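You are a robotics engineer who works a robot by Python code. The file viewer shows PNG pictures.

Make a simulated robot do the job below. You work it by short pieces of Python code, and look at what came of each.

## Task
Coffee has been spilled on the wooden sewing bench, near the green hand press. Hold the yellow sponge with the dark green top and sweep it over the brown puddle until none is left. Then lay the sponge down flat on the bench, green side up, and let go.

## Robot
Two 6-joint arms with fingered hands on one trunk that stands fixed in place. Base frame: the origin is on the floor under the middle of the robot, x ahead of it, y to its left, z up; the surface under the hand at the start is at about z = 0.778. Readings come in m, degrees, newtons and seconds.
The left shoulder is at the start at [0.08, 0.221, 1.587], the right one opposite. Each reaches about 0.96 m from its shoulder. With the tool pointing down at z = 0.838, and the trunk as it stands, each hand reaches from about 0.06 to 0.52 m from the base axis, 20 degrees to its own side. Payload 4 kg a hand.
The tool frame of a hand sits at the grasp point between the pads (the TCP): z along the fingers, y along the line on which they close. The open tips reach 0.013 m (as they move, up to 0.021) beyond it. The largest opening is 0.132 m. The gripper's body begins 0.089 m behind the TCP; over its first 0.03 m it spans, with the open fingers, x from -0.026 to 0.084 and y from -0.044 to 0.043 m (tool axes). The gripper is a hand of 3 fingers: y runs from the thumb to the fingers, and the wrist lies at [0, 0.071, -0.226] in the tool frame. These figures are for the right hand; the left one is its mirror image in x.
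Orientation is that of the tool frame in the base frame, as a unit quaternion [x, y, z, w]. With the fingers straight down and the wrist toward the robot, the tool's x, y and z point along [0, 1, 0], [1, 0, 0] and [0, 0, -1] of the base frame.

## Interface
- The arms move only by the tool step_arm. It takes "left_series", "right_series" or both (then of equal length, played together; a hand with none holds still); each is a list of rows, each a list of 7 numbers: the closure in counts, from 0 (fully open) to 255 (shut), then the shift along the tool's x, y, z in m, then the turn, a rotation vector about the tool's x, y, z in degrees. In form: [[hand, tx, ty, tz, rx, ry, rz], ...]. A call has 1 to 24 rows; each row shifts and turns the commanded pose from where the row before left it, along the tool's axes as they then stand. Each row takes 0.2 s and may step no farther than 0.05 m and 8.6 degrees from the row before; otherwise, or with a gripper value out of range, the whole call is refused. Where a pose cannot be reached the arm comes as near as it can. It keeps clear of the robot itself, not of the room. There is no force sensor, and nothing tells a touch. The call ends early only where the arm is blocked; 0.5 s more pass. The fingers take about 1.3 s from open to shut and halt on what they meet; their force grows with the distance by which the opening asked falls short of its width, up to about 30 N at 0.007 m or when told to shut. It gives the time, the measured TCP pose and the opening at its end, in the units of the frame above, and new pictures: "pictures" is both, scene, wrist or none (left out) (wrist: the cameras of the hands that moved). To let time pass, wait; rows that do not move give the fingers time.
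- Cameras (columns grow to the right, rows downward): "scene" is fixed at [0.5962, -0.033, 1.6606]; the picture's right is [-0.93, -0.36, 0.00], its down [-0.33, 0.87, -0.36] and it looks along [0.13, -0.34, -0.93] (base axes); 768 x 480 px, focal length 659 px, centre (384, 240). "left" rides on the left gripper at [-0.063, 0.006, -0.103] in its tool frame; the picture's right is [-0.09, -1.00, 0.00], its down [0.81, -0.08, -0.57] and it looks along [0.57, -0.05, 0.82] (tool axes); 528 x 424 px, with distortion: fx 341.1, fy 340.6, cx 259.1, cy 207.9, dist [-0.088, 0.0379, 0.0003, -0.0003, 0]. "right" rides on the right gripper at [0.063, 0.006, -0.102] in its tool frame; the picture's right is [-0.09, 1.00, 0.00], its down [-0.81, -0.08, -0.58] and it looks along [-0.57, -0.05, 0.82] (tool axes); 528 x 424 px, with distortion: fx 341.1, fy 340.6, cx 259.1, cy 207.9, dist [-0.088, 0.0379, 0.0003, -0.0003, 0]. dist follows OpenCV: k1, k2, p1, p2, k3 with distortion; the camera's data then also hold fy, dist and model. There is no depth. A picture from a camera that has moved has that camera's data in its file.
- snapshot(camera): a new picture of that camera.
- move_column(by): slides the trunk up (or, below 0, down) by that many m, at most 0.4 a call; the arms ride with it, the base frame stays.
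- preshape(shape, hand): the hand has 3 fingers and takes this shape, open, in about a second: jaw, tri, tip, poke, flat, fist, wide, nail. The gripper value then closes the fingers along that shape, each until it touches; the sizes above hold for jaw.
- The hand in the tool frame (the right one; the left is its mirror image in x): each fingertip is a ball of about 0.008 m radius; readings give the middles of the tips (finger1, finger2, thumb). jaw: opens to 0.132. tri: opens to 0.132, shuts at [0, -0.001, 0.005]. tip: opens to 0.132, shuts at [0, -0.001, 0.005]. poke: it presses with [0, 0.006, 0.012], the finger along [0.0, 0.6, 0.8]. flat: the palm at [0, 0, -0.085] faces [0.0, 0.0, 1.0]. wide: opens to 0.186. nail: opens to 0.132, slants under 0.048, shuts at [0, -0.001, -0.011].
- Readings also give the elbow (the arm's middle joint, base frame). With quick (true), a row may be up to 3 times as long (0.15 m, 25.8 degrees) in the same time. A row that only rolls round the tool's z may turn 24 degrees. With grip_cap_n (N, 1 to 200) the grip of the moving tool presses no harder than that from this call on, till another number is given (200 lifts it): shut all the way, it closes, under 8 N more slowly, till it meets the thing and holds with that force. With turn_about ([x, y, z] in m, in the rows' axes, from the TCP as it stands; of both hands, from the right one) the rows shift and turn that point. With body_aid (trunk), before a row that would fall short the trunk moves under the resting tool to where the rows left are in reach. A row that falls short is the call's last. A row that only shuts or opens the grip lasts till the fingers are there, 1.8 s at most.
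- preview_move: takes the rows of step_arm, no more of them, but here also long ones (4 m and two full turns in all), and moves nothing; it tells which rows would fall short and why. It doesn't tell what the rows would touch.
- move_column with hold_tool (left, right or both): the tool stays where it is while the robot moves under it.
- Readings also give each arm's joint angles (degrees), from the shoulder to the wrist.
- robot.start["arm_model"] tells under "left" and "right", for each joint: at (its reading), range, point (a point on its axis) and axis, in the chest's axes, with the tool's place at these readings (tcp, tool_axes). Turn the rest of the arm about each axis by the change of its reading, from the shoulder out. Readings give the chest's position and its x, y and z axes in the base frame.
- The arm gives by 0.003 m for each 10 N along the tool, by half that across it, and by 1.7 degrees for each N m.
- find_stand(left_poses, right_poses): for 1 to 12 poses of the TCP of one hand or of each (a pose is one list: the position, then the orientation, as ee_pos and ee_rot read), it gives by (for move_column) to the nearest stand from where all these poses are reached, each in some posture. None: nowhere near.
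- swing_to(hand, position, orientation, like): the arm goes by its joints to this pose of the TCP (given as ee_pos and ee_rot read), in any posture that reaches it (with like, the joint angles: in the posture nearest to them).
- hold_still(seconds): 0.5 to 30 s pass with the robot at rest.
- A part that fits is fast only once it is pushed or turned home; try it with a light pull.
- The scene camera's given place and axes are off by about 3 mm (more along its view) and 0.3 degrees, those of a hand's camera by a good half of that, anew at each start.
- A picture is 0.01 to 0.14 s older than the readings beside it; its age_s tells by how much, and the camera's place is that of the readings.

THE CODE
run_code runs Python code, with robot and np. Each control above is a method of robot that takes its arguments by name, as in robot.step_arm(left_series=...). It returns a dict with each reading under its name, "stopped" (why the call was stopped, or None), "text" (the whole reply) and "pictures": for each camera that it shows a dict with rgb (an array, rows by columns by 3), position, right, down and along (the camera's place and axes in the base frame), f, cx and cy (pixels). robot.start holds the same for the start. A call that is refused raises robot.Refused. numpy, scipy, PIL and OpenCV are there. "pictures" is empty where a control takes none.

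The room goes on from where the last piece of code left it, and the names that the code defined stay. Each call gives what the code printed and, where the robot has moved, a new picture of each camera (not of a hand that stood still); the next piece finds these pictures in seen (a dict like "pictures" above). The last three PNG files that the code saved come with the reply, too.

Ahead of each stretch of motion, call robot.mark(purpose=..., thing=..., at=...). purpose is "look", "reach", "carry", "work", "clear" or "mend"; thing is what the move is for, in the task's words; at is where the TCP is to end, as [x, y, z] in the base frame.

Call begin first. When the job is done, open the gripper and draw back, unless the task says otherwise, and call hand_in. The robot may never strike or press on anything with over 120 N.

Request:
begin()

```text
The code runs in /workdir/runs/start0.
time: 0.0
left_ee_pos: [0.4897, 0.0109, 0.9342]
left_ee_rot: [0.706, 0.708, 0.001, -0.001]
left_opening: 0.1318
left_shape: jaw
left_fingertips: [[-0.0117, 0.0742, 0.0052], [0.0127, 0.0736, 0.0051], [-0.0001, -0.0753, 0.0035]]
left_joint angles: [-21.4, 23.5, 0.0, 56.1, 16.1, -116.2, 23.4]
left_elbow: [0.2501, 0.1546, 1.259]
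right_ee_pos: [0.4994, -0.4244, 0.9352]
right_ee_rot: [0.707, 0.708, 0.002, 0.003]
right_opening: 0.1319
right_shape: jaw
right_fingertips: [[0.0124, 0.0736, 0.0048], [-0.0115, 0.0739, 0.0053], [0.0, -0.0757, 0.0044]]
right_joint angles: [20.3, 23.7, 0.0, 57.4, -15.5, -117.6, -22.7]
right_elbow: [0.2538, -0.2839, 1.2588]
trunk travel left (down, up): [-0.839, 0.001]
chest position: [0.0041, -0.0335, 1.5905]
chest axes: [[1.0, 0.0001, -0.0028], [0.0, 0.9998, 0.0211], [0.0028, -0.0211, 0.9998]]
at 0 s; pictures: scene, right, left
```

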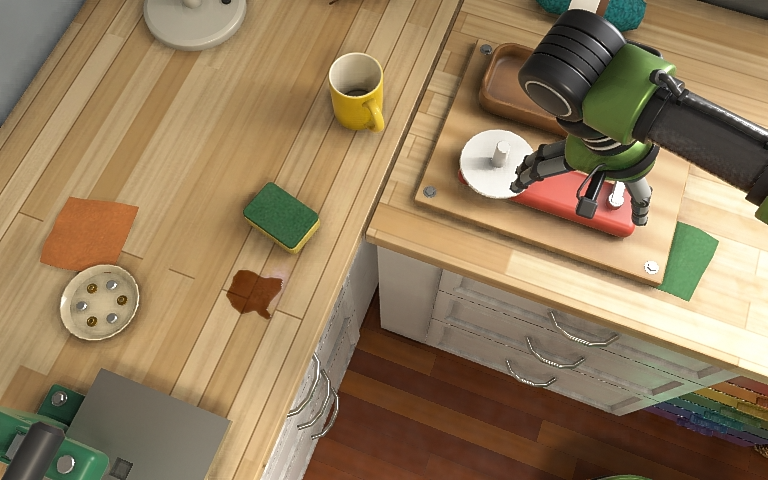

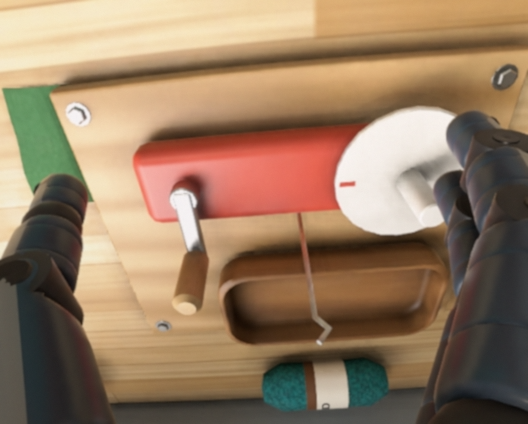

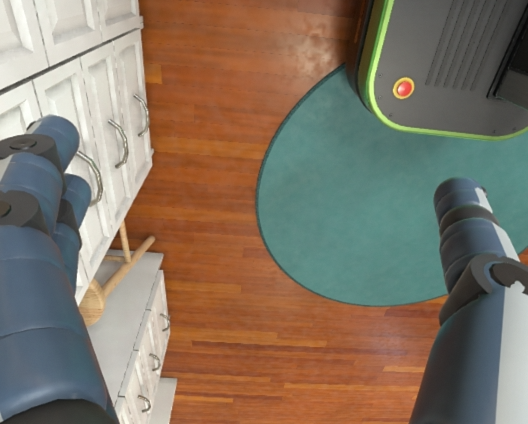

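```python
import numpy as np, json
from PIL import Image
s=robot.start
print({k:v for k,v in s.items() if k not in('pictures','text')})
for c,p in s['pictures'].items():
    print(c,{k:v for k,v in p.items() if k!='rgb'})
im=Image.fromarray(s['pictures']['scene']['rgb'])
im.resize((1536,960),Image.LANCZOS).save('scene.png')
im.crop((200,160,360,340)).resize((960,1080),Image.BICUBIC).save('crop.png')
```

```text
{'stopped': None, 'time': 0.0, 'left_ee_pos': [0.4897, 0.0109, 0.9342], 'left_ee_rot': [0.706, 0.708, 0.001, -0.001], 'left_opening': 0.1318, 'left_shape': 'jaw', 'left_fingertips': [[-0.0117, 0.0742, 0.0052], [0.0127, 0.0736, 0.0051], [-0.0001, -0.0753, 0.0035]], 'left_joint angles': [-21.4, 23.5, 0.0, 56.1, 16.1, -116.2, 23.4], 'left_elbow': [0.2501, 0.1546, 1.259], 'right_ee_pos': [0.4994, -0.4244, 0.9352], 'right_ee_rot': [0.707, 0.708, 0.002, 0.003], 'right_opening': 0.1319, 'right_shape': 'jaw', 'right_fingertips': [[0.0124, 0.0736, 0.0048], [-0.0115, 0.0739, 0.0053], [0.0, -0.0757, 0.0044]], 'right_joint angles': [20.3, 23.7, 0.0, 57.4, -15.5, -117.6, -22.7], 'right_elbow': [0.2538, -0.2839, 1.2588], 'trunk travel left (down, up)': [-0.839, 0.001], 'chest position': [0.0041, -0.0335, 1.5905], 'chest axes': [[1.0, 0.0001, -0.0028], [0.0, 0.9998, 0.0211], [0.0028, -0.0211, 0.9998]], 'arm_model': {'left': {'at': [-21.4, 23.46, 0.0, 56.13, 16.08, -116.24, 23.4], 'range': [[-107.0, 107.0], [-66.0, 124.0], [0.0, 0.0], [2.0, 147.0], [-164.0, 164.0], [-115.0, 115.0], [-172.0, 172.0]], 'point': [[0.0753, 0.2564, 0.0959], [0.0756, 0.2542, -0.0077], [0.1176, 0.2357, -0.1104], [0.2479, 0.1801, -0.3346], [0.3419, 0.1421, -0.3906], [0.555, 0.0578, -0.4303], [0.5103, 0.0556, -0.4841]], 'axis': [[-0.0028, 0.0211, 0.9998], [-0.3649, -0.9308, 0.0186], [0.0, 0.0, 0.0], [-0.3649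, -0.9308, 0.0186], [-0.9162, 0.3626, 0.1704], [-0.3049, -0.9069, 0.2907], [0.6383, 0.032, 0.7691]], 'slides': [False, False, False, False, False, False, False], 'tcp': [0.4856, 0.0485, -0.6561], 'tool_axes': [[-0.0009, 0.9992, -0.0408], [1.0, 0.0012, 0.0058], [0.0058, -0.0408, -0.9992]]}, 'right': {'at': [20.32, 23.69, 0.0, 57.44, -15.54, -117.63, -22.7], 'range': [[-107.0, 107.0], [-66.0, 124.0], [0.0, 0.0], [2.0, 147.0], [-164.0, 164.0], [-115.0, 115.0], [-172.0, 172.0]], 'point': [[0.0753, -0.1852, 0.1052], [0.0756, -0.1874, 0.0016], [0.1182, -0.2052, -0.1009], [0.2503, -0.2587, -0.3246], [0.3464, -0.2953, -0.3779], [0.562, -0.3759, -0.4115], [0.5176, -0.3782, -0.4657]], 'axis': [[0.0028, -0.0211, -0.9998], [-0.3474, -0.9375, 0.0188], [0.0, 0.0, 0.0], [-0.3474, -0.9375, 0.0188], [0.9269, -0.3463, -0.1445], [-0.2966, -0.9121, 0.2831], [-0.6334, -0.034, -0.7731]], 'slides': [False, False, False, False, False, False, False], 'tcp': [0.494, -0.3855, -0.6378], 'tool_axes': [[-0.0022, 0.9991, -0.0421], [0.9999, 0.0027, 0.0121], [0.0122, -0.0421, -0.999]]}}}
scene {'position': array([ 0.5962, -0.033 ,  1.6606]), 'right': array([-0.9341, -0.3571,  0.    ]), 'down': array([-0.3332,  0.8714, -0.3601]), 'along': array([ 0.1286, -0.3364, -0.9329]), 'f': 659.4, 'cx': 384.0, 'cy': 240.0, 'age_s': 0.047}
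right {'position': array([ 0.5037, -0.3599,  1.0386]), 'right': array([ 0.9959, -0.0901,  0.0056]), 'down': array([-0.0769, -0.8151,  0.5743]), 'along': array([-0.0472, -0.5724, -0.8187]), 'f': 341.1, 'cx': 259.1, 'cy': 207.9, 'fy': 340.6, 'dist': array([-0.088 ,  0.0379,  0.0003, -0.0003,  0.    ]), 'model': 'radial', 'age_s': 0.024}
left {'position': array([ 0.4973, -0.0526,  1.0361]), 'right': array([-0.9956, -0.0939, -0.001 ]), 'down': array([-0.0773,  0.814 ,  0.5758]), 'along': array([-0.0533,  0.5733, -0.8176]), 'f': 341.1, 'cx': 259.1, 'cy': 207.9, 'fy': 340.6, 'dist': array([-0.088 ,  0.0379,  0.0003, -0.0003,  0.    ]), 'model': 'radial', 'age_s': 0.017}
at 0 s; pictures: scene.png, crop.png
```

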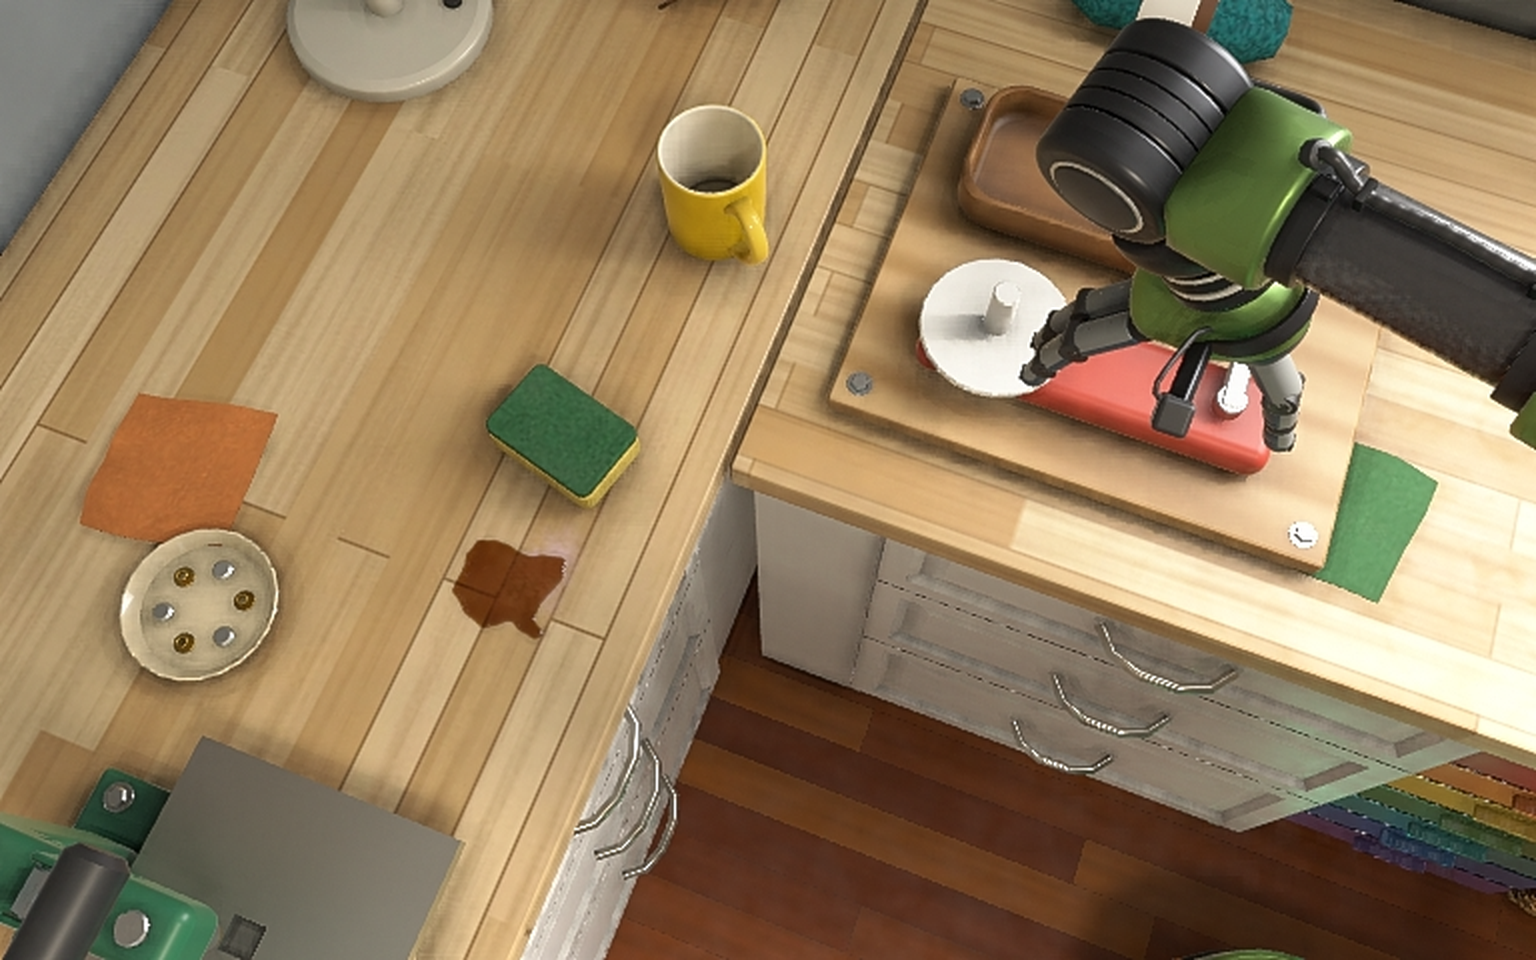

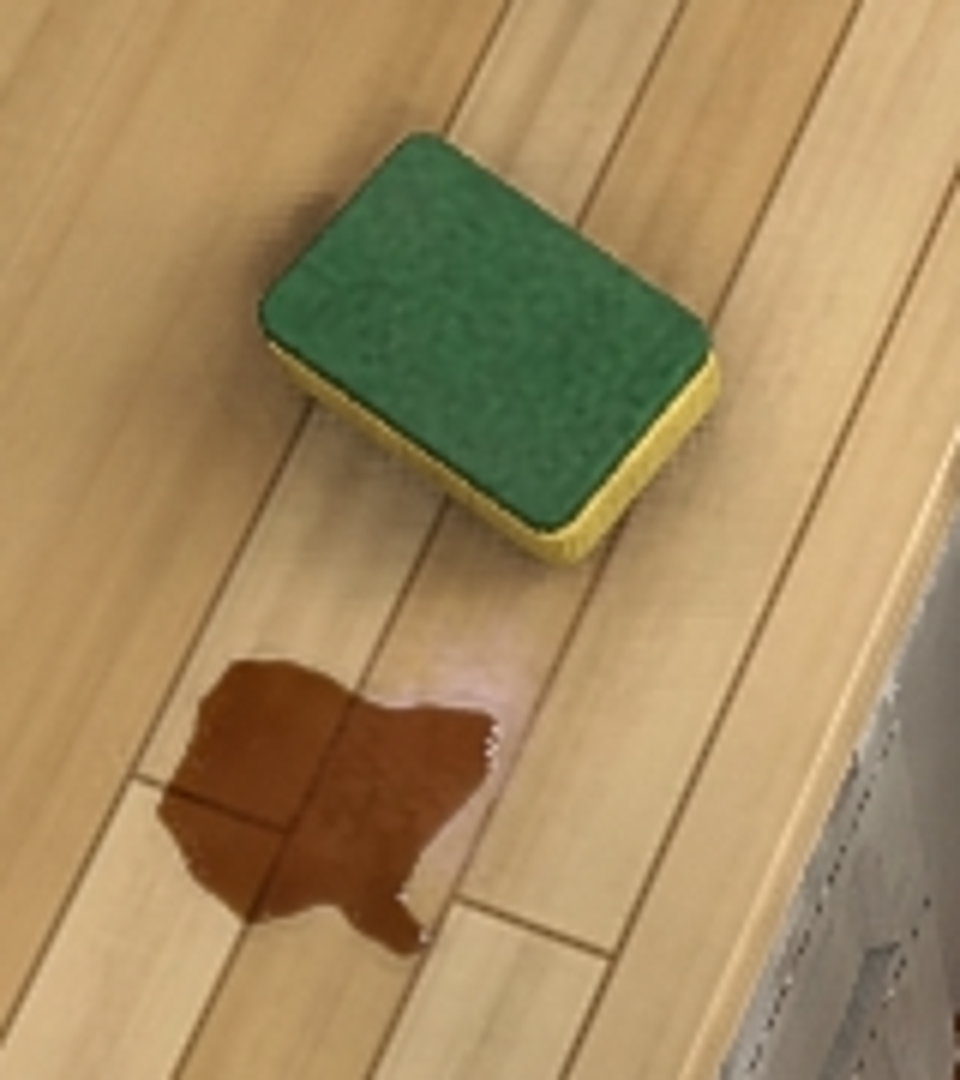

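```python
import cv2
from scipy.spatial.transform import Rotation as Rot
def ray(p,u,v):
    if 'dist' in p:
        K=np.array([[p['f'],0,p['cx']],[0,p['fy'],p['cy']],[0,0,1]])
        x,y=cv2.undistortPoints(np.array([[[u,v]]],float),K,np.array(p['dist'],float))[0,0]
    else:
        x,y=(u-p['cx'])/p['f'],(v-p['cy'])/p['f']
    d=np.array(p['along'])+x*np.array(p['right'])+y*np.array(p['down'])
    return np.array(p['position']),d/np.linalg.norm(d)
def onz(p,u,v,z):
    o,d=ray(p,u,v); return o+d*(z-o[2])/d[2]
def proj(p,P):
    q=np.array(P,float)-p['position']
    c=np.array([q@p['right'],q@p['down'],q@p['along']])
    if 'dist' in p:
        K=np.array([[p['f'],0,p['cx']],[0,p['fy'],p['cy']],[0,0,1]])
        return cv2.projectPoints(c[None],np.zeros(3),np.zeros(3),K,np.array(p['dist'],float))[0][0,0]
    return np.array([p['cx']+p['f']*c[0]/c[2],p['cy']+p['f']*c[1]/c[2]])
def tri(obs):
    A=np.zeros((3,3));b=np.zeros(3)
    for p,u,v in obs:
        o,d=ray(p,u,v);M=np.eye(3)-np.outer(d,d);A+=M;b+=M@o
    X=np.linalg.solve(A,b)
    return X,[np.round(proj(p,X)-[u,v],1) for p,u,v in obs]
np.set_printoptions(precision=4,suppress=True)
S0=s['pictures']['scene'];R0=s['pictures']['right']
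cr=lambda x,y:(200+x/6-0.5,160+y/6-0.5)
for n,(x,y) in dict(a=(420,120),b=(722,338),c=(548,542),d=(250,315)).items():
    print(n,onz(S0,*cr(x,y),0.808))
for x,y in [(240,660),(160,810),(250,922),(415,955),(495,715),(330,800)]:
    print('pud',onz(S0,*cr(x,y),0.778))
for n,(u,v) in dict(edge1=(365,240),edge2=(265,475),edge3=(458,10),mug=(357,115),plate1=(102,369),plate2=(230,421),dish=(100,302),cloth=(138,207),lamp=(195,20),corner=(367,232),c2=(767,372)).items():
    print(n,onz(S0,u,v,0.778))
print(tri([(S0,429.5,191.5),(R0,505,76)]))
print(tri([(S0,651,267),(R0,78,113)]))
print(tri([(S0,689,300),(R0,3,88)]))
```

```text
a [ 0.9007 -0.3687  0.808 ]
b [ 0.811  -0.3422  0.808 ]
c [ 0.8285 -0.281   0.808 ]
d [ 0.9168 -0.3081  0.808 ]
pud [ 0.8923 -0.2368  0.778 ]
pud [ 0.8938 -0.197   0.778 ]
pud [ 0.8629 -0.1803  0.778 ]
pud [ 0.8243 -0.1867  0.778 ]
pud [ 0.8308 -0.2458  0.778 ]
pud [ 0.8581 -0.2133  0.778 ]
edge1 [ 0.7433 -0.3415  0.778 ]
edge2 [ 0.7446 -0.0009  0.778 ]
edge3 [ 0.7493 -0.7769  0.778 ]
mug [ 0.831  -0.5301  0.778 ]
plate1 [ 1.0034 -0.0446  0.778 ]
plate2 [ 0.8146 -0.0448  0.778 ]
dish [ 1.0523 -0.1249  0.778 ]
cloth [ 1.0725 -0.2711  0.778 ]
lamp [ 1.1473 -0.6029  0.778 ]
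corner [ 0.7452 -0.3541  0.778 ]
c2 [ 0.1741 -0.3574  0.778 ]
(array([ 0.6802, -0.4371,  0.7904]), [array([-0.2,  2.6]), array([1.2, 5.1])])
(array([ 0.3574, -0.4369,  0.791 ]), [array([-2.7,  2.3]), array([-2.2,  5.9])])
(array([ 0.292 , -0.4167,  0.7709]), [array([-3.1,  2.7]), array([-2.1,  6.5])])
at 0 s; pictures: none, as the robot has not moved
```

```python
from scipy.optimize import least_squares
AM=s['arm_model']['right']
C0=np.array(s['chest position']);CA=np.array(s['chest axes']).T
def fk(q,dz=0,AM=AM):
    R=np.eye(3);t=np.zeros(3);pts=[]
    for i in range(7):
        p=np.array(AM['point'][i]);a=np.array(AM['axis'][i])
        pts.append(R@p+t)
        if np.linalg.norm(a)<.5: continue
        Ri=Rot.from_rotvec(a/np.linalg.norm(a)*np.radians(q[i]-AM['at'][i])).as_matrix()
        t=R@(p-Ri@p)+t;R=R@Ri
    P=R@np.array(AM['tcp'])+t;T=R@np.array(AM['tool_axes']).T
    W=lambda x:C0+CA@x+[0,0,dz]
    return W(P),CA@T,[W(x) for x in pts]
q0=np.array(AM['at'])
print(fk(q0))
idx=[0,1,3,4,5,6]
lo=np.array([AM['range'][i][0] for i in idx]);hi=np.array([AM['range'][i][1] for i in idx])
lo[4]=-118
def ik(P,T,dz,qi):
    def f(x):
        q=np.zeros(7);q[idx]=x
        p,t,_=fk(q,dz)
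        return np.r_[(p-P)*10,Rot.from_matrix(T@t.T).as_rotvec()]
    r=least_squares(f,np.clip(np.array(qi)[idx],lo+.01,hi-.01),bounds=(lo,hi))
    q=np.zeros(7);q[idx]=r.x
    return q,np.linalg.norm(r.fun)
def ori(yaw,tilt):
    # yaw: heading of the sponge's long axis; fingers on the right, thumb on the left; tilt: fingers lean forward
    a=np.radians(yaw);t=np.radians(tilt)
    h=np.array([np.cos(a),np.sin(a),0]);y=np.array([np.sin(a),-np.cos(a),0])
    z=h*np.sin(t)+np.array([0,0,-np.cos(t)])
    return np.c_[np.cross(y,z),y,z]
for tilt in (15,20,25,30,35,40):
  for dz in (-0.35,-0.4,-0.45,-0.5,-0.55):
    out=[]
    for P in ([0.864,-0.325,0.80],[0.864,-0.325,0.86],[0.87,-0.15,0.80]):
        q,e=ik(np.array(P),ori(-16.5,tilt),dz,[15,70,0,30,-40,-70,60])
        out.append((np.round(q[idx]).astype(int).tolist(),round(e,3)))
    print(tilt,dz,out)
```

```text
(array([ 0.4963, -0.4054,  0.9433]), array([[-0.0023,  0.9999,  0.0094],
       [ 0.9998,  0.0025, -0.021 ],
       [-0.021 ,  0.0094, -0.9997]]), [array([ 0.0797, -0.2209,  1.6916]), array([ 0.0797, -0.2209,  1.5879]), array([ 0.122 , -0.2365,  1.485 ]), array([ 0.2535, -0.2853,  1.2598]), array([ 0.3494, -0.3207,  1.2055]), array([ 0.5649, -0.4006,  1.1696]), array([ 0.5204, -0.4017,  1.1155])])
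15 -0.35 [([12, 66, 12, 44, -59, 71], np.float64(0.171)), ([12, 71, 12, 42, -66, 77], np.float64(0.095)), ([-2, 66, 12, 42, -52, 83], np.float64(0.128))]
15 -0.4 [([12, 70, 12, 42, -65, 76], np.float64(0.105)), ([12, 75, 12, 41, -71, 81], np.float64(0.052)), ([-2, 70, 12, 39, -58, 88], np.float64(0.061))]
15 -0.45 [([12, 74, 12, 41, -70, 80], np.float64(0.059)), ([12, 79, 12, 40, -76, 84], np.float64(0.027)), ([-2, 75, 12, 38, -64, 92], np.float64(0.015))]
15 -0.5 [([12, 79, 12, 40, -75, 83], np.float64(0.031)), ([12, 83, 12, 40, -79, 87], np.float64(0.017)), ([-2, 74, 23, 35, -72, 99], np.float64(0.0))]
15 -0.55 [([12, 83, 12, 40, -79, 86], np.float64(0.018)), ([12, 87, 12, 39, -82, 89], np.float64(0.021)), ([-2, 75, 27, 34, -77, 103], np.float64(0.0))]
20 -0.35 [([12, 66, 12, 45, -58, 69], np.float64(0.1)), ([12, 71, 12, 43, -66, 75], np.float64(0.021)), ([-2, 66, 12, 42, -51, 82], np.float64(0.057))]
20 -0.4 [([12, 70, 12, 43, -65, 74], np.float64(0.032)), ([12, 68, 26, 40, -75, 83], np.float64(0.0)), ([-2, 66, 22, 37, -61, 90], np.float64(0.0))]
20 -0.45 [([12, 69, 23, 40, -74, 82], np.float64(0.0)), ([12, 69, 33, 39, -81, 88], np.float64(0.0)), ([-2, 64, 34, 34, -69, 97], np.float64(0.0))]
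20 -0.5 [([12, 69, 32, 39, -80, 87], np.float64(0.0)), ([12, 72, 35, 39, -85, 91], np.float64(0.0)), ([-2, 65, 39, 33, -75, 101], np.float64(0.0))]
20 -0.55 [([12, 71, 35, 39, -84, 91], np.float64(0.0)), ([12, 76, 35, 38, -88, 94], np.float64(0.0)), ([-2, 68, 42, 32, -79, 104], np.float64(0.0))]
25 -0.35 [([12, 65, 12, 46, -58, 66], np.float64(0.029)), ([12, 60, 32, 41, -70, 79], np.float64(0.0)), ([-3, 61, 22, 39, -53, 84], np.float64(0.0))]
25 -0.4 [([12, 61, 30, 41, -69, 77], np.float64(0.0)), ([12, 61, 40, 39, -77, 84], np.float64(0.0)), ([-3, 57, 37, 34, -63, 92], np.float64(0.0))]
25 -0.45 [([12, 60, 39, 40, -75, 83], np.float64(0.0)), ([12, 63, 45, 39, -81, 88], np.float64(0.0)), ([-3, 58, 45, 33, -69, 97], np.float64(0.0))]
25 -0.5 [([12, 62, 44, 39, -81, 88], np.float64(0.0)), ([12, 66, 47, 38, -86, 91], np.float64(0.0)), ([-3, 60, 49, 31, -74, 101], np.float64(0.0))]
25 -0.55 [([12, 65, 46, 38, -85, 91], np.float64(0.0)), ([12, 70, 47, 38, -89, 94], np.float64(0.0)), ([-3, 63, 51, 31, -79, 103], np.float64(0.0))]
30 -0.35 [([12, 56, 29, 44, -61, 69], np.float64(0.0)), ([12, 54, 43, 41, -70, 78], np.float64(0.0)), ([-3, 53, 36, 36, -54, 86], np.float64(0.0))]
30 -0.4 [([12, 54, 41, 41, -69, 77], np.float64(0.0)), ([12, 55, 49, 39, -75, 83], np.float64(0.0)), ([-3, 52, 46, 33, -61, 92], np.float64(0.0))]
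30 -0.45 [([12, 55, 48, 39, -74, 82], np.float64(0.0)), ([12, 58, 53, 38, -80, 87], np.float64(0.0)), ([-3, 53, 52, 31, -67, 96], np.float64(0.0))]
30 -0.5 [([12, 57, 52, 38, -79, 87], np.float64(0.0)), ([12, 61, 55, 38, -84, 90], np.float64(0.0)), ([-3, 55, 56, 30, -73, 100], np.float64(0.0))]
30 -0.55 [([12, 60, 55, 38, -84, 90], np.float64(0.0)), ([12, 65, 55, 38, -88, 93], np.float64(0.0)), ([-3, 59, 58, 29, -77, 102], np.float64(0.0))]
35 -0.35 [([12, 50, 39, 44, -60, 69], np.float64(0.0)), ([12, 50, 50, 41, -68, 77], np.float64(0.0)), ([-4, 48, 43, 35, -52, 85], np.float64(0.0))]
35 -0.4 [([12, 50, 48, 41, -67, 76], np.float64(0.0)), ([12, 51, 56, 39, -73, 82], np.float64(0.0)), ([-4, 48, 52, 32, -59, 90], np.float64(0.0))]
35 -0.45 [([12, 51, 55, 39, -72, 81], np.float64(0.0)), ([12, 54, 59, 38, -78, 85], np.float64(0.0)), ([-4, 49, 58, 30, -65, 95], np.float64(0.0))]
35 -0.5 [([12, 53, 59, 38, -77, 85], np.float64(0.0)), ([12, 57, 61, 38, -82, 89], np.float64(0.0)), ([-4, 52, 61, 29, -70, 98], np.float64(0.0))]
35 -0.55 [([12, 56, 61, 38, -82, 88], np.float64(0.0)), ([12, 61, 62, 37, -86, 92], np.float64(0.0)), ([-4, 55, 64, 28, -75, 101], np.float64(0.0))]
40 -0.35 [([12, 46, 45, 45, -58, 66], np.float64(0.0)), ([12, 46, 55, 41, -65, 74], np.float64(0.0)), ([-4, 44, 48, 35, -49, 82], np.float64(0.0))]
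40 -0.4 [([12, 46, 54, 42, -64, 73], np.float64(0.0)), ([12, 47, 61, 40, -71, 79], np.float64(0.0)), ([-4, 44, 56, 31, -56, 88], np.float64(0.0))]
40 -0.45 [([12, 47, 60, 40, -70, 78], np.float64(0.0)), ([12, 50, 64, 38, -75, 83], np.float64(0.0)), ([-4, 46, 62, 29, -62, 92], np.float64(0.0))]
40 -0.5 [([12, 49, 64, 39, -74, 82], np.float64(0.0)), ([12, 53, 67, 38, -80, 87], np.float64(0.0)), ([-4, 48, 66, 28, -67, 96], np.float64(0.0))]
40 -0.55 [([12, 53, 66, 38, -79, 86], np.float64(0.0)), ([12, 57, 67, 37, -84, 90], np.float64(0.0)), ([-4, 52, 68, 27, -72, 99], np.float64(0.0))]
at 0 s; pictures: none, as the robot has not moved
```

```python
from scipy.spatial.transform import Slerp
def pose(r): return np.array(r['right_ee_pos']),Rot.from_quat(r['right_ee_rot']).as_matrix()
def rows_from(cur,poses,grip):
    p,R=cur;rows=[]
    g=grip if hasattr(grip,'__len__') else [grip]*len(poses)
    for (P,T),h in zip(poses,g):
        rows.append([float(h)]+(R.T@(P-p)).tolist()+np.degrees(Rot.from_matrix(R.T@T).as_rotvec()).tolist())
        p,R=P,T
    return rows
def ease(n,k=0.6):
    u=np.arange(1,n+1)/n
    return (1-k)*u+k*(0.5-0.5*np.cos(np.pi*u))
def seg(a,b,n,via=None,k=0.6):
    sl=Slerp([0,1],Rot.from_matrix([a[1],b[1]]));out=[]
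    for u in ease(n,k):
        u=min(u,1.0)
        P=(1-u)*a[0]+u*b[0] if via is None else (1-u)**2*a[0]+2*u*(1-u)*np.array(via)+u*u*b[0]
        out.append((P,sl(u).as_matrix()))
    return out
Q=lambda P,T:list(map(float,P))+Rot.from_matrix(T).as_quat().tolist()
for P in ([0.62,-0.33,0.98],[0.66,-0.33,1.0],[0.68,-0.33,1.03],[0.70,-0.33,1.05]):
    for dz in (0,-0.15,-0.3,-0.46):
        q,e=ik(np.array(P),ori(-16.5,25),dz,[15,40,0,60,30,-70,60]);print(P,dz,np.round(q[idx]),round(e,3))
T=ori(-16.5,25)
print(robot.find_stand(right_poses=[Q([0.864,-0.325,0.798],T),Q([0.87,-0.15,0.796],T),Q([0.85,-0.32,0.88],T),Q([0.89,-0.21,0.796],T)]))
cur=pose(s)
H=(np.array([0.66,-0.33,1.0]),T)
path=seg(cur,H,18,via=[0.53,-0.38,1.0],k=0.5)
rows=rows_from(cur,path,0)
print(np.round(np.linalg.norm(np.array(rows)[:,4:],axis=1),1))
print(robot.preview_move(right_series=rows)['text'])
```

```text
[0.62, -0.33, 0.98] 0 [ 19.  12.  77.  44. -72.  70.] 0.0
[0.62, -0.33, 0.98] -0.15 [ 19.  14. 100.  41. -91.  87.] 0.0
[0.62, -0.33, 0.98] -0.3 [  19.   25.  112.   44. -108.  103.] 0.0
[0.62, -0.33, 0.98] -0.46 [  20.   42.  115.   52. -118.  120.] 0.075
[0.66, -0.33, 1.0] 0 [ 18.  18.  72.  43. -72.  72.] 0.0
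[0.66, -0.33, 1.0] -0.15 [ 18.  20.  94.  41. -90.  89.] 0.0
[0.66, -0.33, 1.0] -0.3 [  18.   31.  105.   43. -106.  103.] 0.0
[0.66, -0.33, 1.0] -0.46 [  18.   49.  106.   49. -118.  118.] 0.029
[0.68, -0.33, 1.03] 0 [ 17.  21.  73.  42. -74.  75.] 0.0
[0.68, -0.33, 1.03] -0.15 [ 17.  24.  93.  40. -92.  91.] 0.0
[0.68, -0.33, 1.03] -0.3 [  17.   36.  101.   43. -107.  105.] 0.0
[0.68, -0.33, 1.03] -0.46 [  17.   54.  100.   48. -118.  118.] 0.025
[0.7, -0.33, 1.05] 0 [ 16.  24.  71.  42. -75.  77.] 0.0
[0.7, -0.33, 1.05] -0.15 [ 16.  28.  90.  40. -92.  92.] 0.0
[0.7, -0.33, 1.05] -0.3 [  16.   40.   97.   42. -107.  105.] 0.0
[0.7, -0.33, 1.05] -0.46 [  16.   59.   94.   47. -118.  117.] 0.001
{'stopped': None, 'text': 'by: None', 'by': None, 'pictures': {}}
[3.4 4.2 5.  5.7 6.4 6.9 7.3 7.6 7.7 7.7 7.6 7.3 6.9 6.4 5.7 5.  4.2 3.4]
right hand would fall short: row 1, 2, 3, 4, 5, 6, 7, 8 (row 1: joint 5 at its end (1 is at the shoulder); short by 0.004 m and 2.0 degrees; another posture of the arm reaches the last pose; with body_aid the robot looks for a place from which the rows are in reach)
right fingertips at the last pose, as now bent (base frame): [[0.649, -0.403, 1.001], [0.628, -0.397, 0.991], [0.681, -0.257, 0.997]]
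at 0 s; pictures: scene
```

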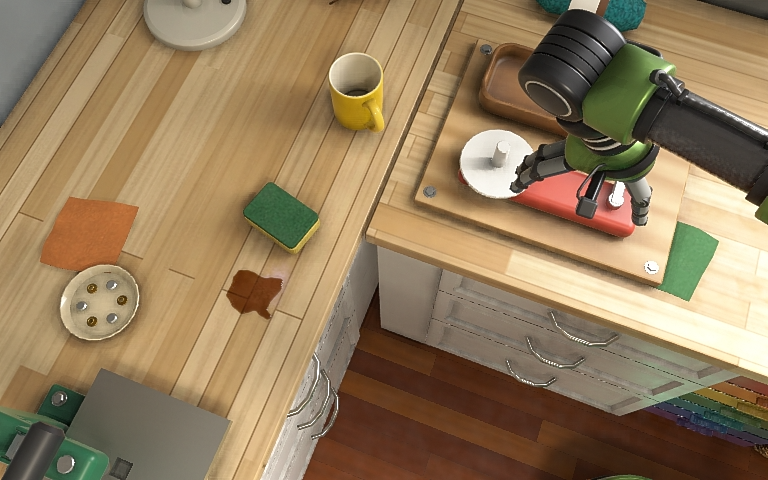

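```python
for tilt in (20,25,30,35,40,45,50):
    T=ori(-16.5,tilt);o=[]
    for P in ([0.864,-0.325,0.798],[0.87,-0.15,0.796],[0.85,-0.32,0.88],[0.86,-0.21,0.796]):
        o.append(robot.find_stand(right_poses=[Q(P,T)])['by'])
    print(tilt,o)
T=ori(-16.5,25)
print(robot.preview_move(right_series=rows_from(cur,[(np.array([0.864,-0.325,0.798]),T)],0))['text'])
for x in (0.78,0.80,0.82,0.84,0.86,0.88):
    print(x,robot.find_stand(right_poses=[Q([x,-0.325,0.798],T)])['by'])
```

```text
20 [None, None, None, None]
25 [None, -0.5, -0.5, -0.5]
30 [-0.6, -0.6, -0.5, -0.6]
35 [-0.6, -0.6, -0.5, -0.6]
40 [-0.6, -0.6, -0.5, -0.6]
45 [-0.6, -0.6, -0.5, -0.6]
50 [-0.6, -0.6, -0.5, -0.6]
right hand would fall short: row 1 (row 1: the arm is stretched; short by 0.336 m and 90.0 degrees; the last pose is in reach with the trunk moved by -0.4 m; with body_aid the robot looks for a place from which the rows are in reach)
right fingertips at the last pose, as now bent (base frame): [[0.853, -0.398, 0.8], [0.833, -0.392, 0.79], [0.885, -0.252, 0.796]]
0.78 -0.5
0.8 -0.5
0.82 -0.5
0.84 -0.5
0.86 -0.6
0.88 None
at 0 s; pictures: scene
```

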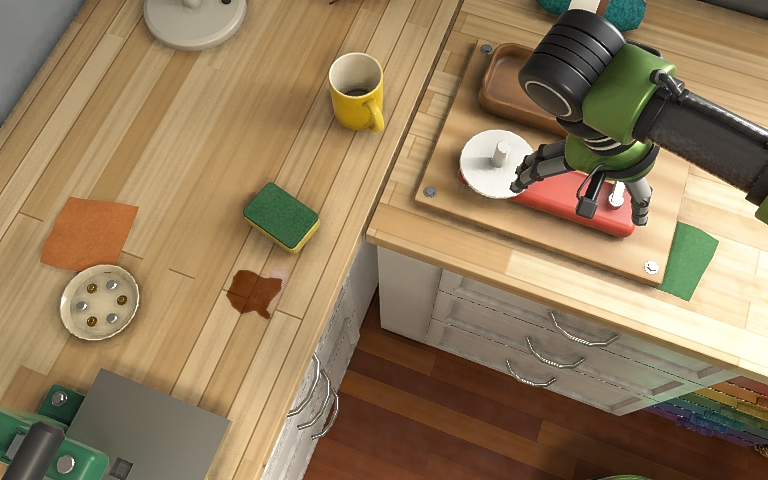

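```python
TG=ori(-16.5,30)
G=np.array([0.864,-0.325,0.80])
HP=G-0.23*TG[:,2]
print(HP)
for dz in (0,-0.2,-0.4):
    q,e=ik(HP,TG,dz,[15,40,0,60,30,-70,60]);print(dz,np.round(q[idx]),round(e,3))
qH,_=ik(HP,TG,0,[15,40,0,60,30,-70,60])
p0,T0,_=fk(q0)
dP=cur[0]-p0; dR=Rot.from_matrix(cur[1]@T0.T).as_rotvec()
def plan(n,k=0.4,bump=0.0):
    path=[]
    sl=Slerp([0,1],Rot.from_matrix([cur[1],TG]))
    for u in ease(n,k):
        p,t,_=fk(q0+(qH-q0)*u)
        t=Rot.from_rotvec(dR*(1-u)).as_matrix()@t
        P=(1-u)**2*cur[0]+2*u*(1-u)*np.array([0.58,-0.385,1.0])+u*u*HP
        path.append((P,t))
    return path
path=plan(18)
rows=rows_from(cur,path,0)
print(np.round(np.array(rows),3))
print(np.round(np.linalg.norm(np.array(rows)[:,4:],axis=1),1))
for P,t in path:
    print(P,[round((P+t@np.array(f))[2],3) for f in s['right_fingertips']])
print(robot.preview_move(right_series=rows)['text'])
```

```text
[ 0.7537 -0.2923  0.9992]
0 [ 11.  31.  50.  46. -57.  67.] 0.0
-0.2 [ 11.  32.  83.  38. -83.  90.] 0.0
-0.4 [  11.   48.   91.   38. -102.  105.] 0.0
[[ 0.     0.003  0.006 -0.005 -2.775 -0.657  2.085]
 [ 0.     0.004  0.007 -0.005 -3.168 -0.623  2.655]
 [ 0.     0.005  0.009 -0.005 -3.484 -0.532  3.305]
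 [ 0.     0.006  0.01  -0.004 -3.689 -0.39   4.022]
 [ 0.     0.008  0.011 -0.003 -3.754 -0.213  4.784]
 [ 0.     0.01   0.012 -0.002 -3.66  -0.022  5.556]
 [ 0.     0.013  0.012 -0.001 -3.403  0.154  6.297]
 [ 0.     0.015  0.011  0.001 -2.993  0.288  6.961]
 [ 0.     0.017  0.009  0.002 -2.462  0.357  7.503]
 [ 0.     0.019  0.007  0.003 -1.855  0.349  7.886]
 [ 0.     0.02   0.004  0.004 -1.223  0.266  8.085]
 [ 0.     0.02   0.     0.005 -0.618  0.122  8.089]
 [ 0.     0.02  -0.003  0.006 -0.084 -0.062  7.9  ]
 [ 0.     0.019 -0.006  0.006  0.349 -0.256  7.535]
 [ 0.     0.017 -0.008  0.006  0.664 -0.433  7.018]
 [ 0.     0.014 -0.009  0.006  0.86  -0.571  6.379]
 [ 0.     0.012 -0.009  0.005  0.948 -0.656  5.652]
 [ 0.     0.01  -0.009  0.005  0.945 -0.684  4.87 ]]
[3.5 4.2 4.8 5.5 6.1 6.7 7.2 7.6 7.9 8.1 8.2 8.1 7.9 7.5 7.1 6.5 5.8 5. ]
[ 0.5054 -0.4215  0.9398] [np.float64(0.939), np.float64(0.939), np.float64(0.931)]
[ 0.5127 -0.4179  0.945 ] [np.float64(0.948), np.float64(0.948), np.float64(0.932)]
[ 0.5213 -0.4136  0.9506] [np.float64(0.958), np.float64(0.958), np.float64(0.933)]
[ 0.5315 -0.4085  0.9564] [np.float64(0.969), np.float64(0.969), np.float64(0.934)]
[ 0.5431 -0.4026  0.9623] [np.float64(0.98), np.float64(0.979), np.float64(0.935)]
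[ 0.5561 -0.396   0.9682] [np.float64(0.991), np.float64(0.989), np.float64(0.937)]
[ 0.5706 -0.3886  0.9738] [np.float64(1.0), np.float64(0.998), np.float64(0.939)]
[ 0.5864 -0.3804  0.9789] [np.float64(1.009), np.float64(1.005), np.float64(0.942)]
[ 0.6033 -0.3717  0.9836] [np.float64(1.015), np.float64(1.01), np.float64(0.945)]
[ 0.621  -0.3624  0.9876] [np.float64(1.02), np.float64(1.013), np.float64(0.95)]
[ 0.6393 -0.3529  0.991 ] [np.float64(1.023), np.float64(1.014), np.float64(0.955)]
[ 0.6579 -0.3431  0.9938] [np.float64(1.023), np.float64(1.013), np.float64(0.961)]
[ 0.6763 -0.3334  0.9959] [np.float64(1.021), np.float64(1.01), np.float64(0.967)]
[ 0.6942 -0.324   0.9974] [np.float64(1.018), np.float64(1.007), np.float64(0.974)]
[ 0.7112 -0.315   0.9983] [np.float64(1.014), np.float64(1.002), np.float64(0.98)]
[ 0.727  -0.3066  0.9989] [np.float64(1.01), np.float64(0.998), np.float64(0.986)]
[ 0.7412 -0.299   0.9992] [np.float64(1.006), np.float64(0.993), np.float64(0.991)]
[ 0.7537 -0.2923  0.9992] [np.float64(1.001), np.float64(0.989), np.float64(0.995)]
every row is in reach
right fingertips at the last pose, as now bent (base frame): [[0.743, -0.366, 1.002], [0.723, -0.36, 0.99], [0.775, -0.22, 0.997]]
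at 0 s; pictures: scene
```

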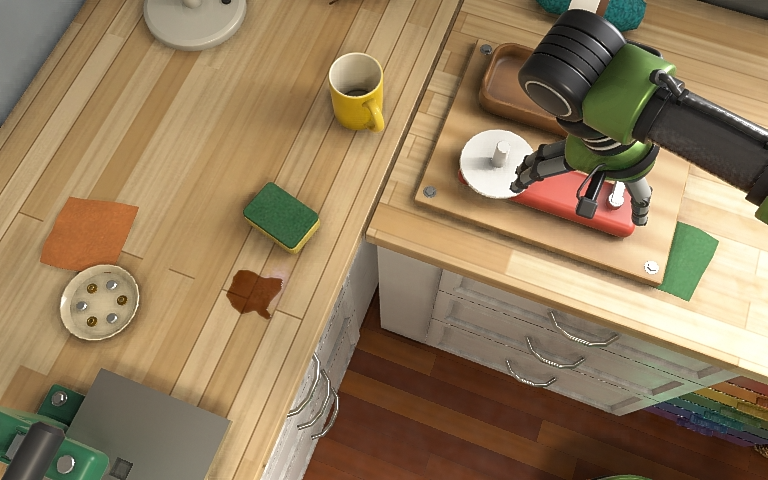

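```python
robot.mark(purpose="reach",thing="yellow sponge",at=[0.864,-0.325,0.80])
r=robot.step_arm(right_series=rows)
print(r['text'])
if r['stopped'] is None:
    r=robot.move_column(by=-0.4,hold_tool='right')
    print(r['text'])
```

```text
time: 4.3
left_ee_pos: [0.4898, 0.0096, 0.9367]
left_ee_rot: [0.706, 0.708, 0.001, -0.001]
left_opening: 0.1318
left_shape: jaw
left_fingertips: [[-0.0117, 0.0742, 0.0052], [0.0127, 0.0736, 0.0051], [-0.0001, -0.0753, 0.0035]]
left_joint angles: [-21.4, 23.1, 0.0, 57.0, 16.1, -116.8, 23.6]
left_elbow: [0.2472, 0.1532, 1.2581]
right_ee_pos: [0.7514, -0.2923, 0.9997]
right_ee_rot: [0.956, -0.138, 0.257, 0.035]
right_opening: 0.1319
right_shape: jaw
right_fingertips: [[0.0124, 0.0736, 0.0048], [-0.0115, 0.0739, 0.0053], [0.0, -0.0757, 0.0044]]
right_joint angles: [8.8, 28.0, 0.0, 56.0, 43.1, -57.6, 70.7]
right_elbow: [0.2892, -0.2521, 1.2727]
right joints allow a turn about the tool's z of: [60.0, -270.0]
trunk travel left (down, up): [-0.839, 0.001]
chest position: [0.0044, -0.0338, 1.5905]
chest axes: [[1.0, 0.0001, -0.0029], [0.0, 0.9998, 0.0209], [0.0029, -0.0209, 0.9998]]
time: 11.1
left_ee_pos: [0.4879, 0.0105, 0.5366]
left_ee_rot: [0.706, 0.708, 0.001, -0.001]
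left_opening: 0.1318
left_shape: jaw
left_fingertips: [[-0.0117, 0.0742, 0.0052], [0.0127, 0.0736, 0.0051], [-0.0001, -0.0753, 0.0035]]
left_joint angles: [-22.2, 23.8, 0.0, 56.0, 16.6, -116.3, 24.3]
left_elbow: [0.2554, 0.152, 0.8617]
right_ee_pos: [0.7515, -0.293, 1.0014]
right_ee_rot: [0.956, -0.137, 0.257, 0.035]
right_opening: 0.1319
right_shape: jaw
right_fingertips: [[0.0124, 0.0736, 0.0048], [-0.0115, 0.0739, 0.0053], [0.0, -0.0757, 0.0044]]
right_joint angles: [8.9, 47.2, 0.0, 93.8, 36.4, -103.0, 106.6]
right_elbow: [0.3771, -0.269, 0.9581]
trunk travel left (down, up): [-0.439, 0.401]
chest position: [0.004, -0.0251, 1.1888]
chest axes: [[1.0, 0.0001, -0.0032], [0.0, 0.9998, 0.0207], [0.0032, -0.0207, 0.9998]]
at 11 s; pictures: scene, right, left
```

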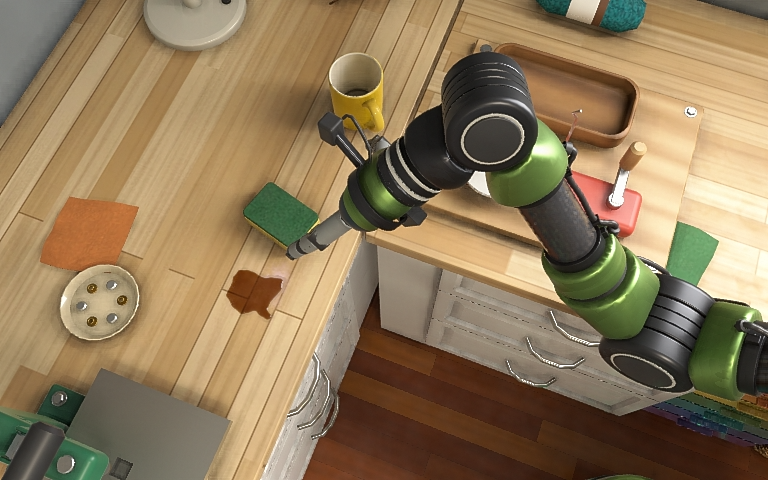

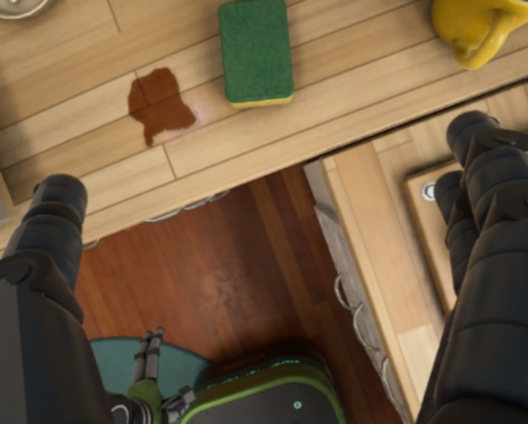

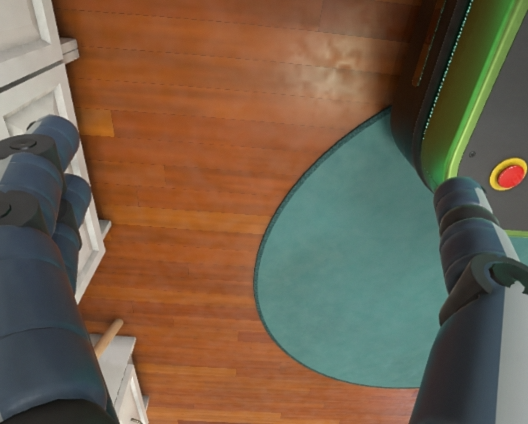

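```python
S1=seen['scene'];R1=seen['right']
print({k:v for k,v in R1.items() if k!='rgb'})
Image.fromarray(R1['rgb']).crop((100,0,340,200)).resize((1440,1200),Image.BICUBIC).save('r1.png')
Image.fromarray(S1['rgb']).crop((200,160,360,340)).resize((960,1080),Image.BICUBIC).save('crop.png')
P,T=pose(r)
for f in r['right_fingertips']: print(proj(S1,P+T@np.array(f)),proj(R1,P+T@np.array(f)))
```

```text
{'position': array([ 0.7522, -0.2983,  1.1214]), 'right': array([-0.3548, -0.9335, -0.0512]), 'down': array([-0.9326,  0.3495,  0.0901]), 'along': array([-0.0662,  0.0798, -0.9947]), 'f': 341.1, 'cx': 259.1, 'cy': 207.9, 'fy': 340.6, 'dist': array([-0.088 ,  0.0379,  0.0003, -0.0003,  0.    ]), 'model': 'radial', 'age_s': 0.036}
[367.8804 148.1807] [474.2708 130.0578]
[382.4491 162.9146] [458.2821 188.294 ]
[290.6489 254.3934] [ 66.36   194.4548]
at 11 s; pictures: r1.png, crop.png
```

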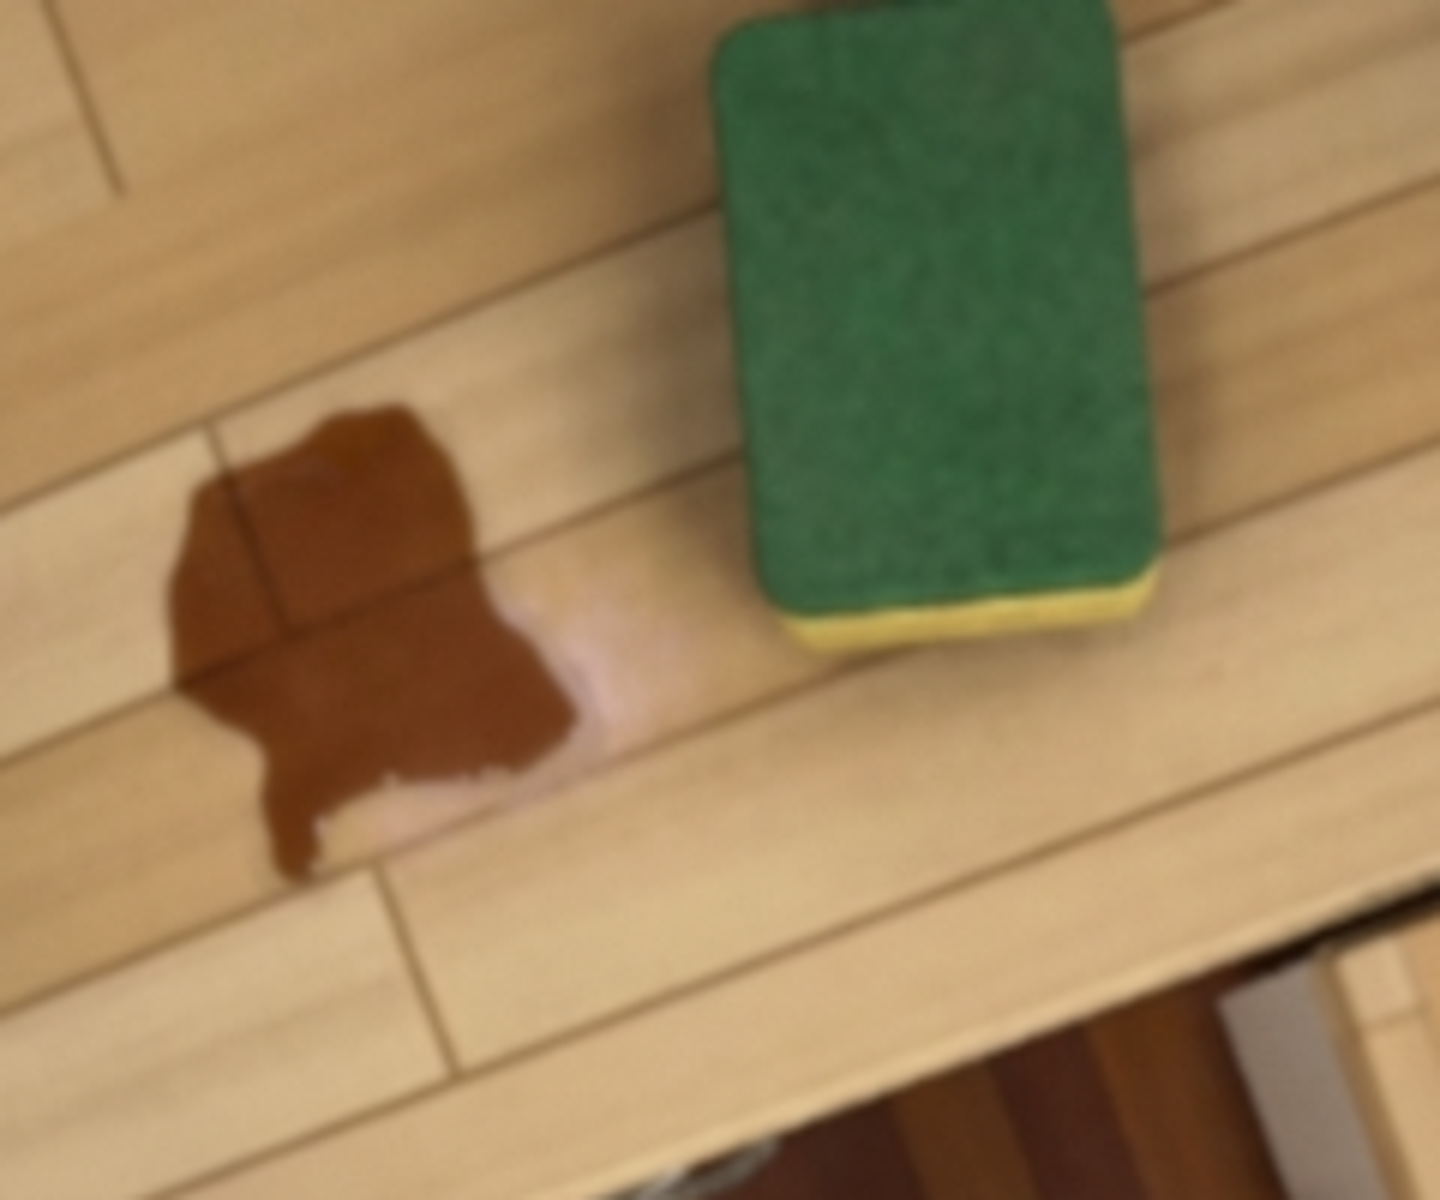

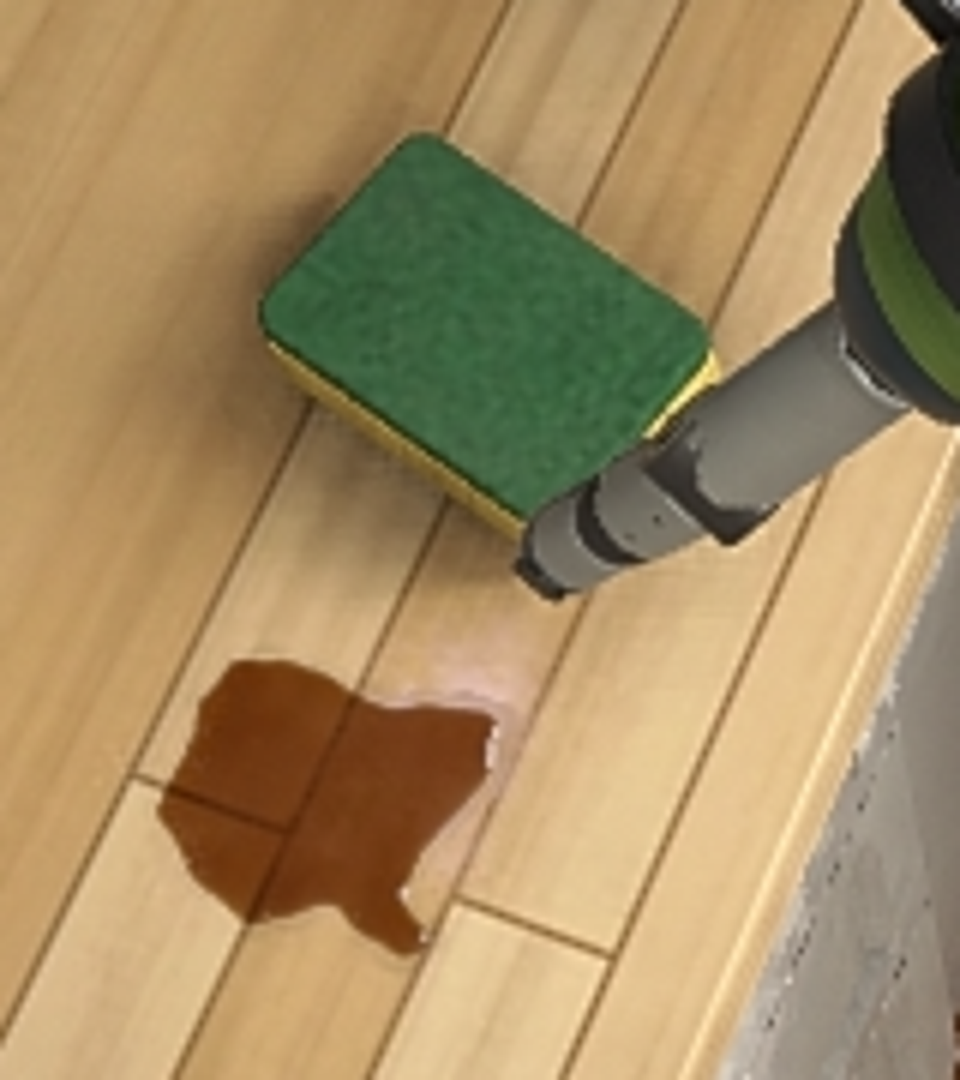

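```python
c1=lambda x,y:(100+x/6-0.5,y/6-0.5)
pairs=dict(j1=((135,776),(208,425)),j2=((288,832),(292,637)),j3=((458,900),(377,864)),j4=((612,957),(458,1078)),
 sc=((548,545),(762,622)),sb=((724,338),(1166,578)),sd=((248,318),(708,24)))
for n,(a,b) in pairs.items():
    print(n,tri([(S0,*cr(*a)),(R1,*c1(*b))]))
print(tri([(S0,169.5,269),(R1,*c1(121,192))]))
for z in (0.80,0.805,0.81):
    pts=[onz(R1,*c1(*b),z) for b in [(762,622),(1166,578),(708,24)]]
    print(z,pts,np.linalg.norm(pts[0]-pts[1]),np.linalg.norm(pts[0]-pts[2]),(pts[1]+pts[2])/2,np.degrees(np.arctan2(*(pts[2]-pts[0])[[1,0]])))
```

```text
j1 (array([ 0.9032, -0.2022,  0.7806]), [array([-0.7, -0.6]), array([0.4, 1.3])])
j2 (array([ 0.8648, -0.2026,  0.7799]), [array([-0.9, -0.5]), array([0.5, 1.4])])
j3 (array([ 0.8232, -0.202 ,  0.7777]), [array([-1.8, -0.6]), array([1.3, 2.3])])
j4 (array([ 0.7846, -0.202 ,  0.7777]), [array([-1.8, -0.3]), array([1.4, 2. ])])
sc (array([ 0.8292, -0.2797,  0.8105]), [array([-1.1, -0.5]), array([0.7, 1.7])])
sb (array([ 0.8101, -0.3375,  0.8204]), [array([-1.9, -0.4]), array([1.6, 2.7])])
sd (array([ 0.913 , -0.3038,  0.8188]), [array([-0.1, -0.1]), array([-0. ,  0.2])])
(array([ 0.9741, -0.1998,  0.7639]), [array([8.9, 7.2]), array([ -4.3, -16.3])])
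0.8 [array([ 0.8335, -0.2789,  0.8   ]), array([ 0.8169, -0.3396,  0.8   ]), array([ 0.9231, -0.3042,  0.8   ])] 0.06294102640216723 0.09307322540227078 [ 0.87   -0.3219  0.8   ] -15.751603960316576
0.805 [array([ 0.8322, -0.2792,  0.805 ]), array([ 0.8159, -0.339 ,  0.805 ]), array([ 0.9204, -0.3041,  0.805 ])] 0.0619618567319406 0.09162529096850795 [ 0.8682 -0.3216  0.805 ] -15.751603960316588
0.81 [array([ 0.831 , -0.2795,  0.81  ]), array([ 0.8149, -0.3384,  0.81  ]), array([ 0.9178, -0.304 ,  0.81  ])] 0.06098268706171401 0.09017735653474525 [ 0.8663 -0.3212  0.81  ] -15.751603960316585
at 11 s; pictures: none, as the robot has not moved
```

```python
TG=ori(-16,30)
G=np.array([0.866,-0.322,0.802])
cur=pose(r)
PG=G-0.07*TG[:,2]
path=seg(cur,(PG,TG),7,k=0.7)
rows=rows_from(cur,path,np.linspace(8,55,7))
print(robot.preview_move(right_series=rows+[[55,0,0,0.075,0,0,0]])['text'])
r=robot.step_arm(right_series=rows,pictures='both')
cmd=path[-1]
print(r['text'],PG)
```

```text
every row is in reach
right fingertips at the last pose, as now bent (base frame): [[0.859, -0.396, 0.798], [0.839, -0.391, 0.786], [0.89, -0.25, 0.793]]
time: 13.6
left_ee_pos: [0.488, 0.0106, 0.5364]
left_ee_rot: [0.706, 0.708, 0.001, -0.001]
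left_opening: 0.1318
left_shape: jaw
left_fingertips: [[-0.0117, 0.0742, 0.0052], [0.0127, 0.0736, 0.0051], [-0.0001, -0.0753, 0.0035]]
left_joint angles: [-22.2, 23.8, 0.0, 56.0, 16.6, -116.2, 24.3]
left_elbow: [0.2554, 0.152, 0.8617]
right_ee_pos: [0.831, -0.3128, 0.8614]
right_ee_rot: [0.956, -0.137, 0.256, 0.038]
right_opening: 0.1032
right_shape: jaw
right_fingertips: [[0.0122, 0.0585, 0.0052], [-0.0124, 0.0583, 0.0052], [-0.0003, -0.0612, 0.0046]]
right_joint angles: [9.6, 47.1, 0.0, 66.8, 35.9, -81.5, 90.2]
right_elbow: [0.3746, -0.2726, 0.9595]
right joints allow a turn about the tool's z of: [70.0, -270.0]
trunk travel left (down, up): [-0.439, 0.401]
chest position: [0.0041, -0.0251, 1.1888]
chest axes: [[1.0, 0.0001, -0.0034], [0.0, 0.9998, 0.0207], [0.0034, -0.0207, 0.9998]] [ 0.8324 -0.3124  0.8626]
at 14 s; pictures: scene, right
```

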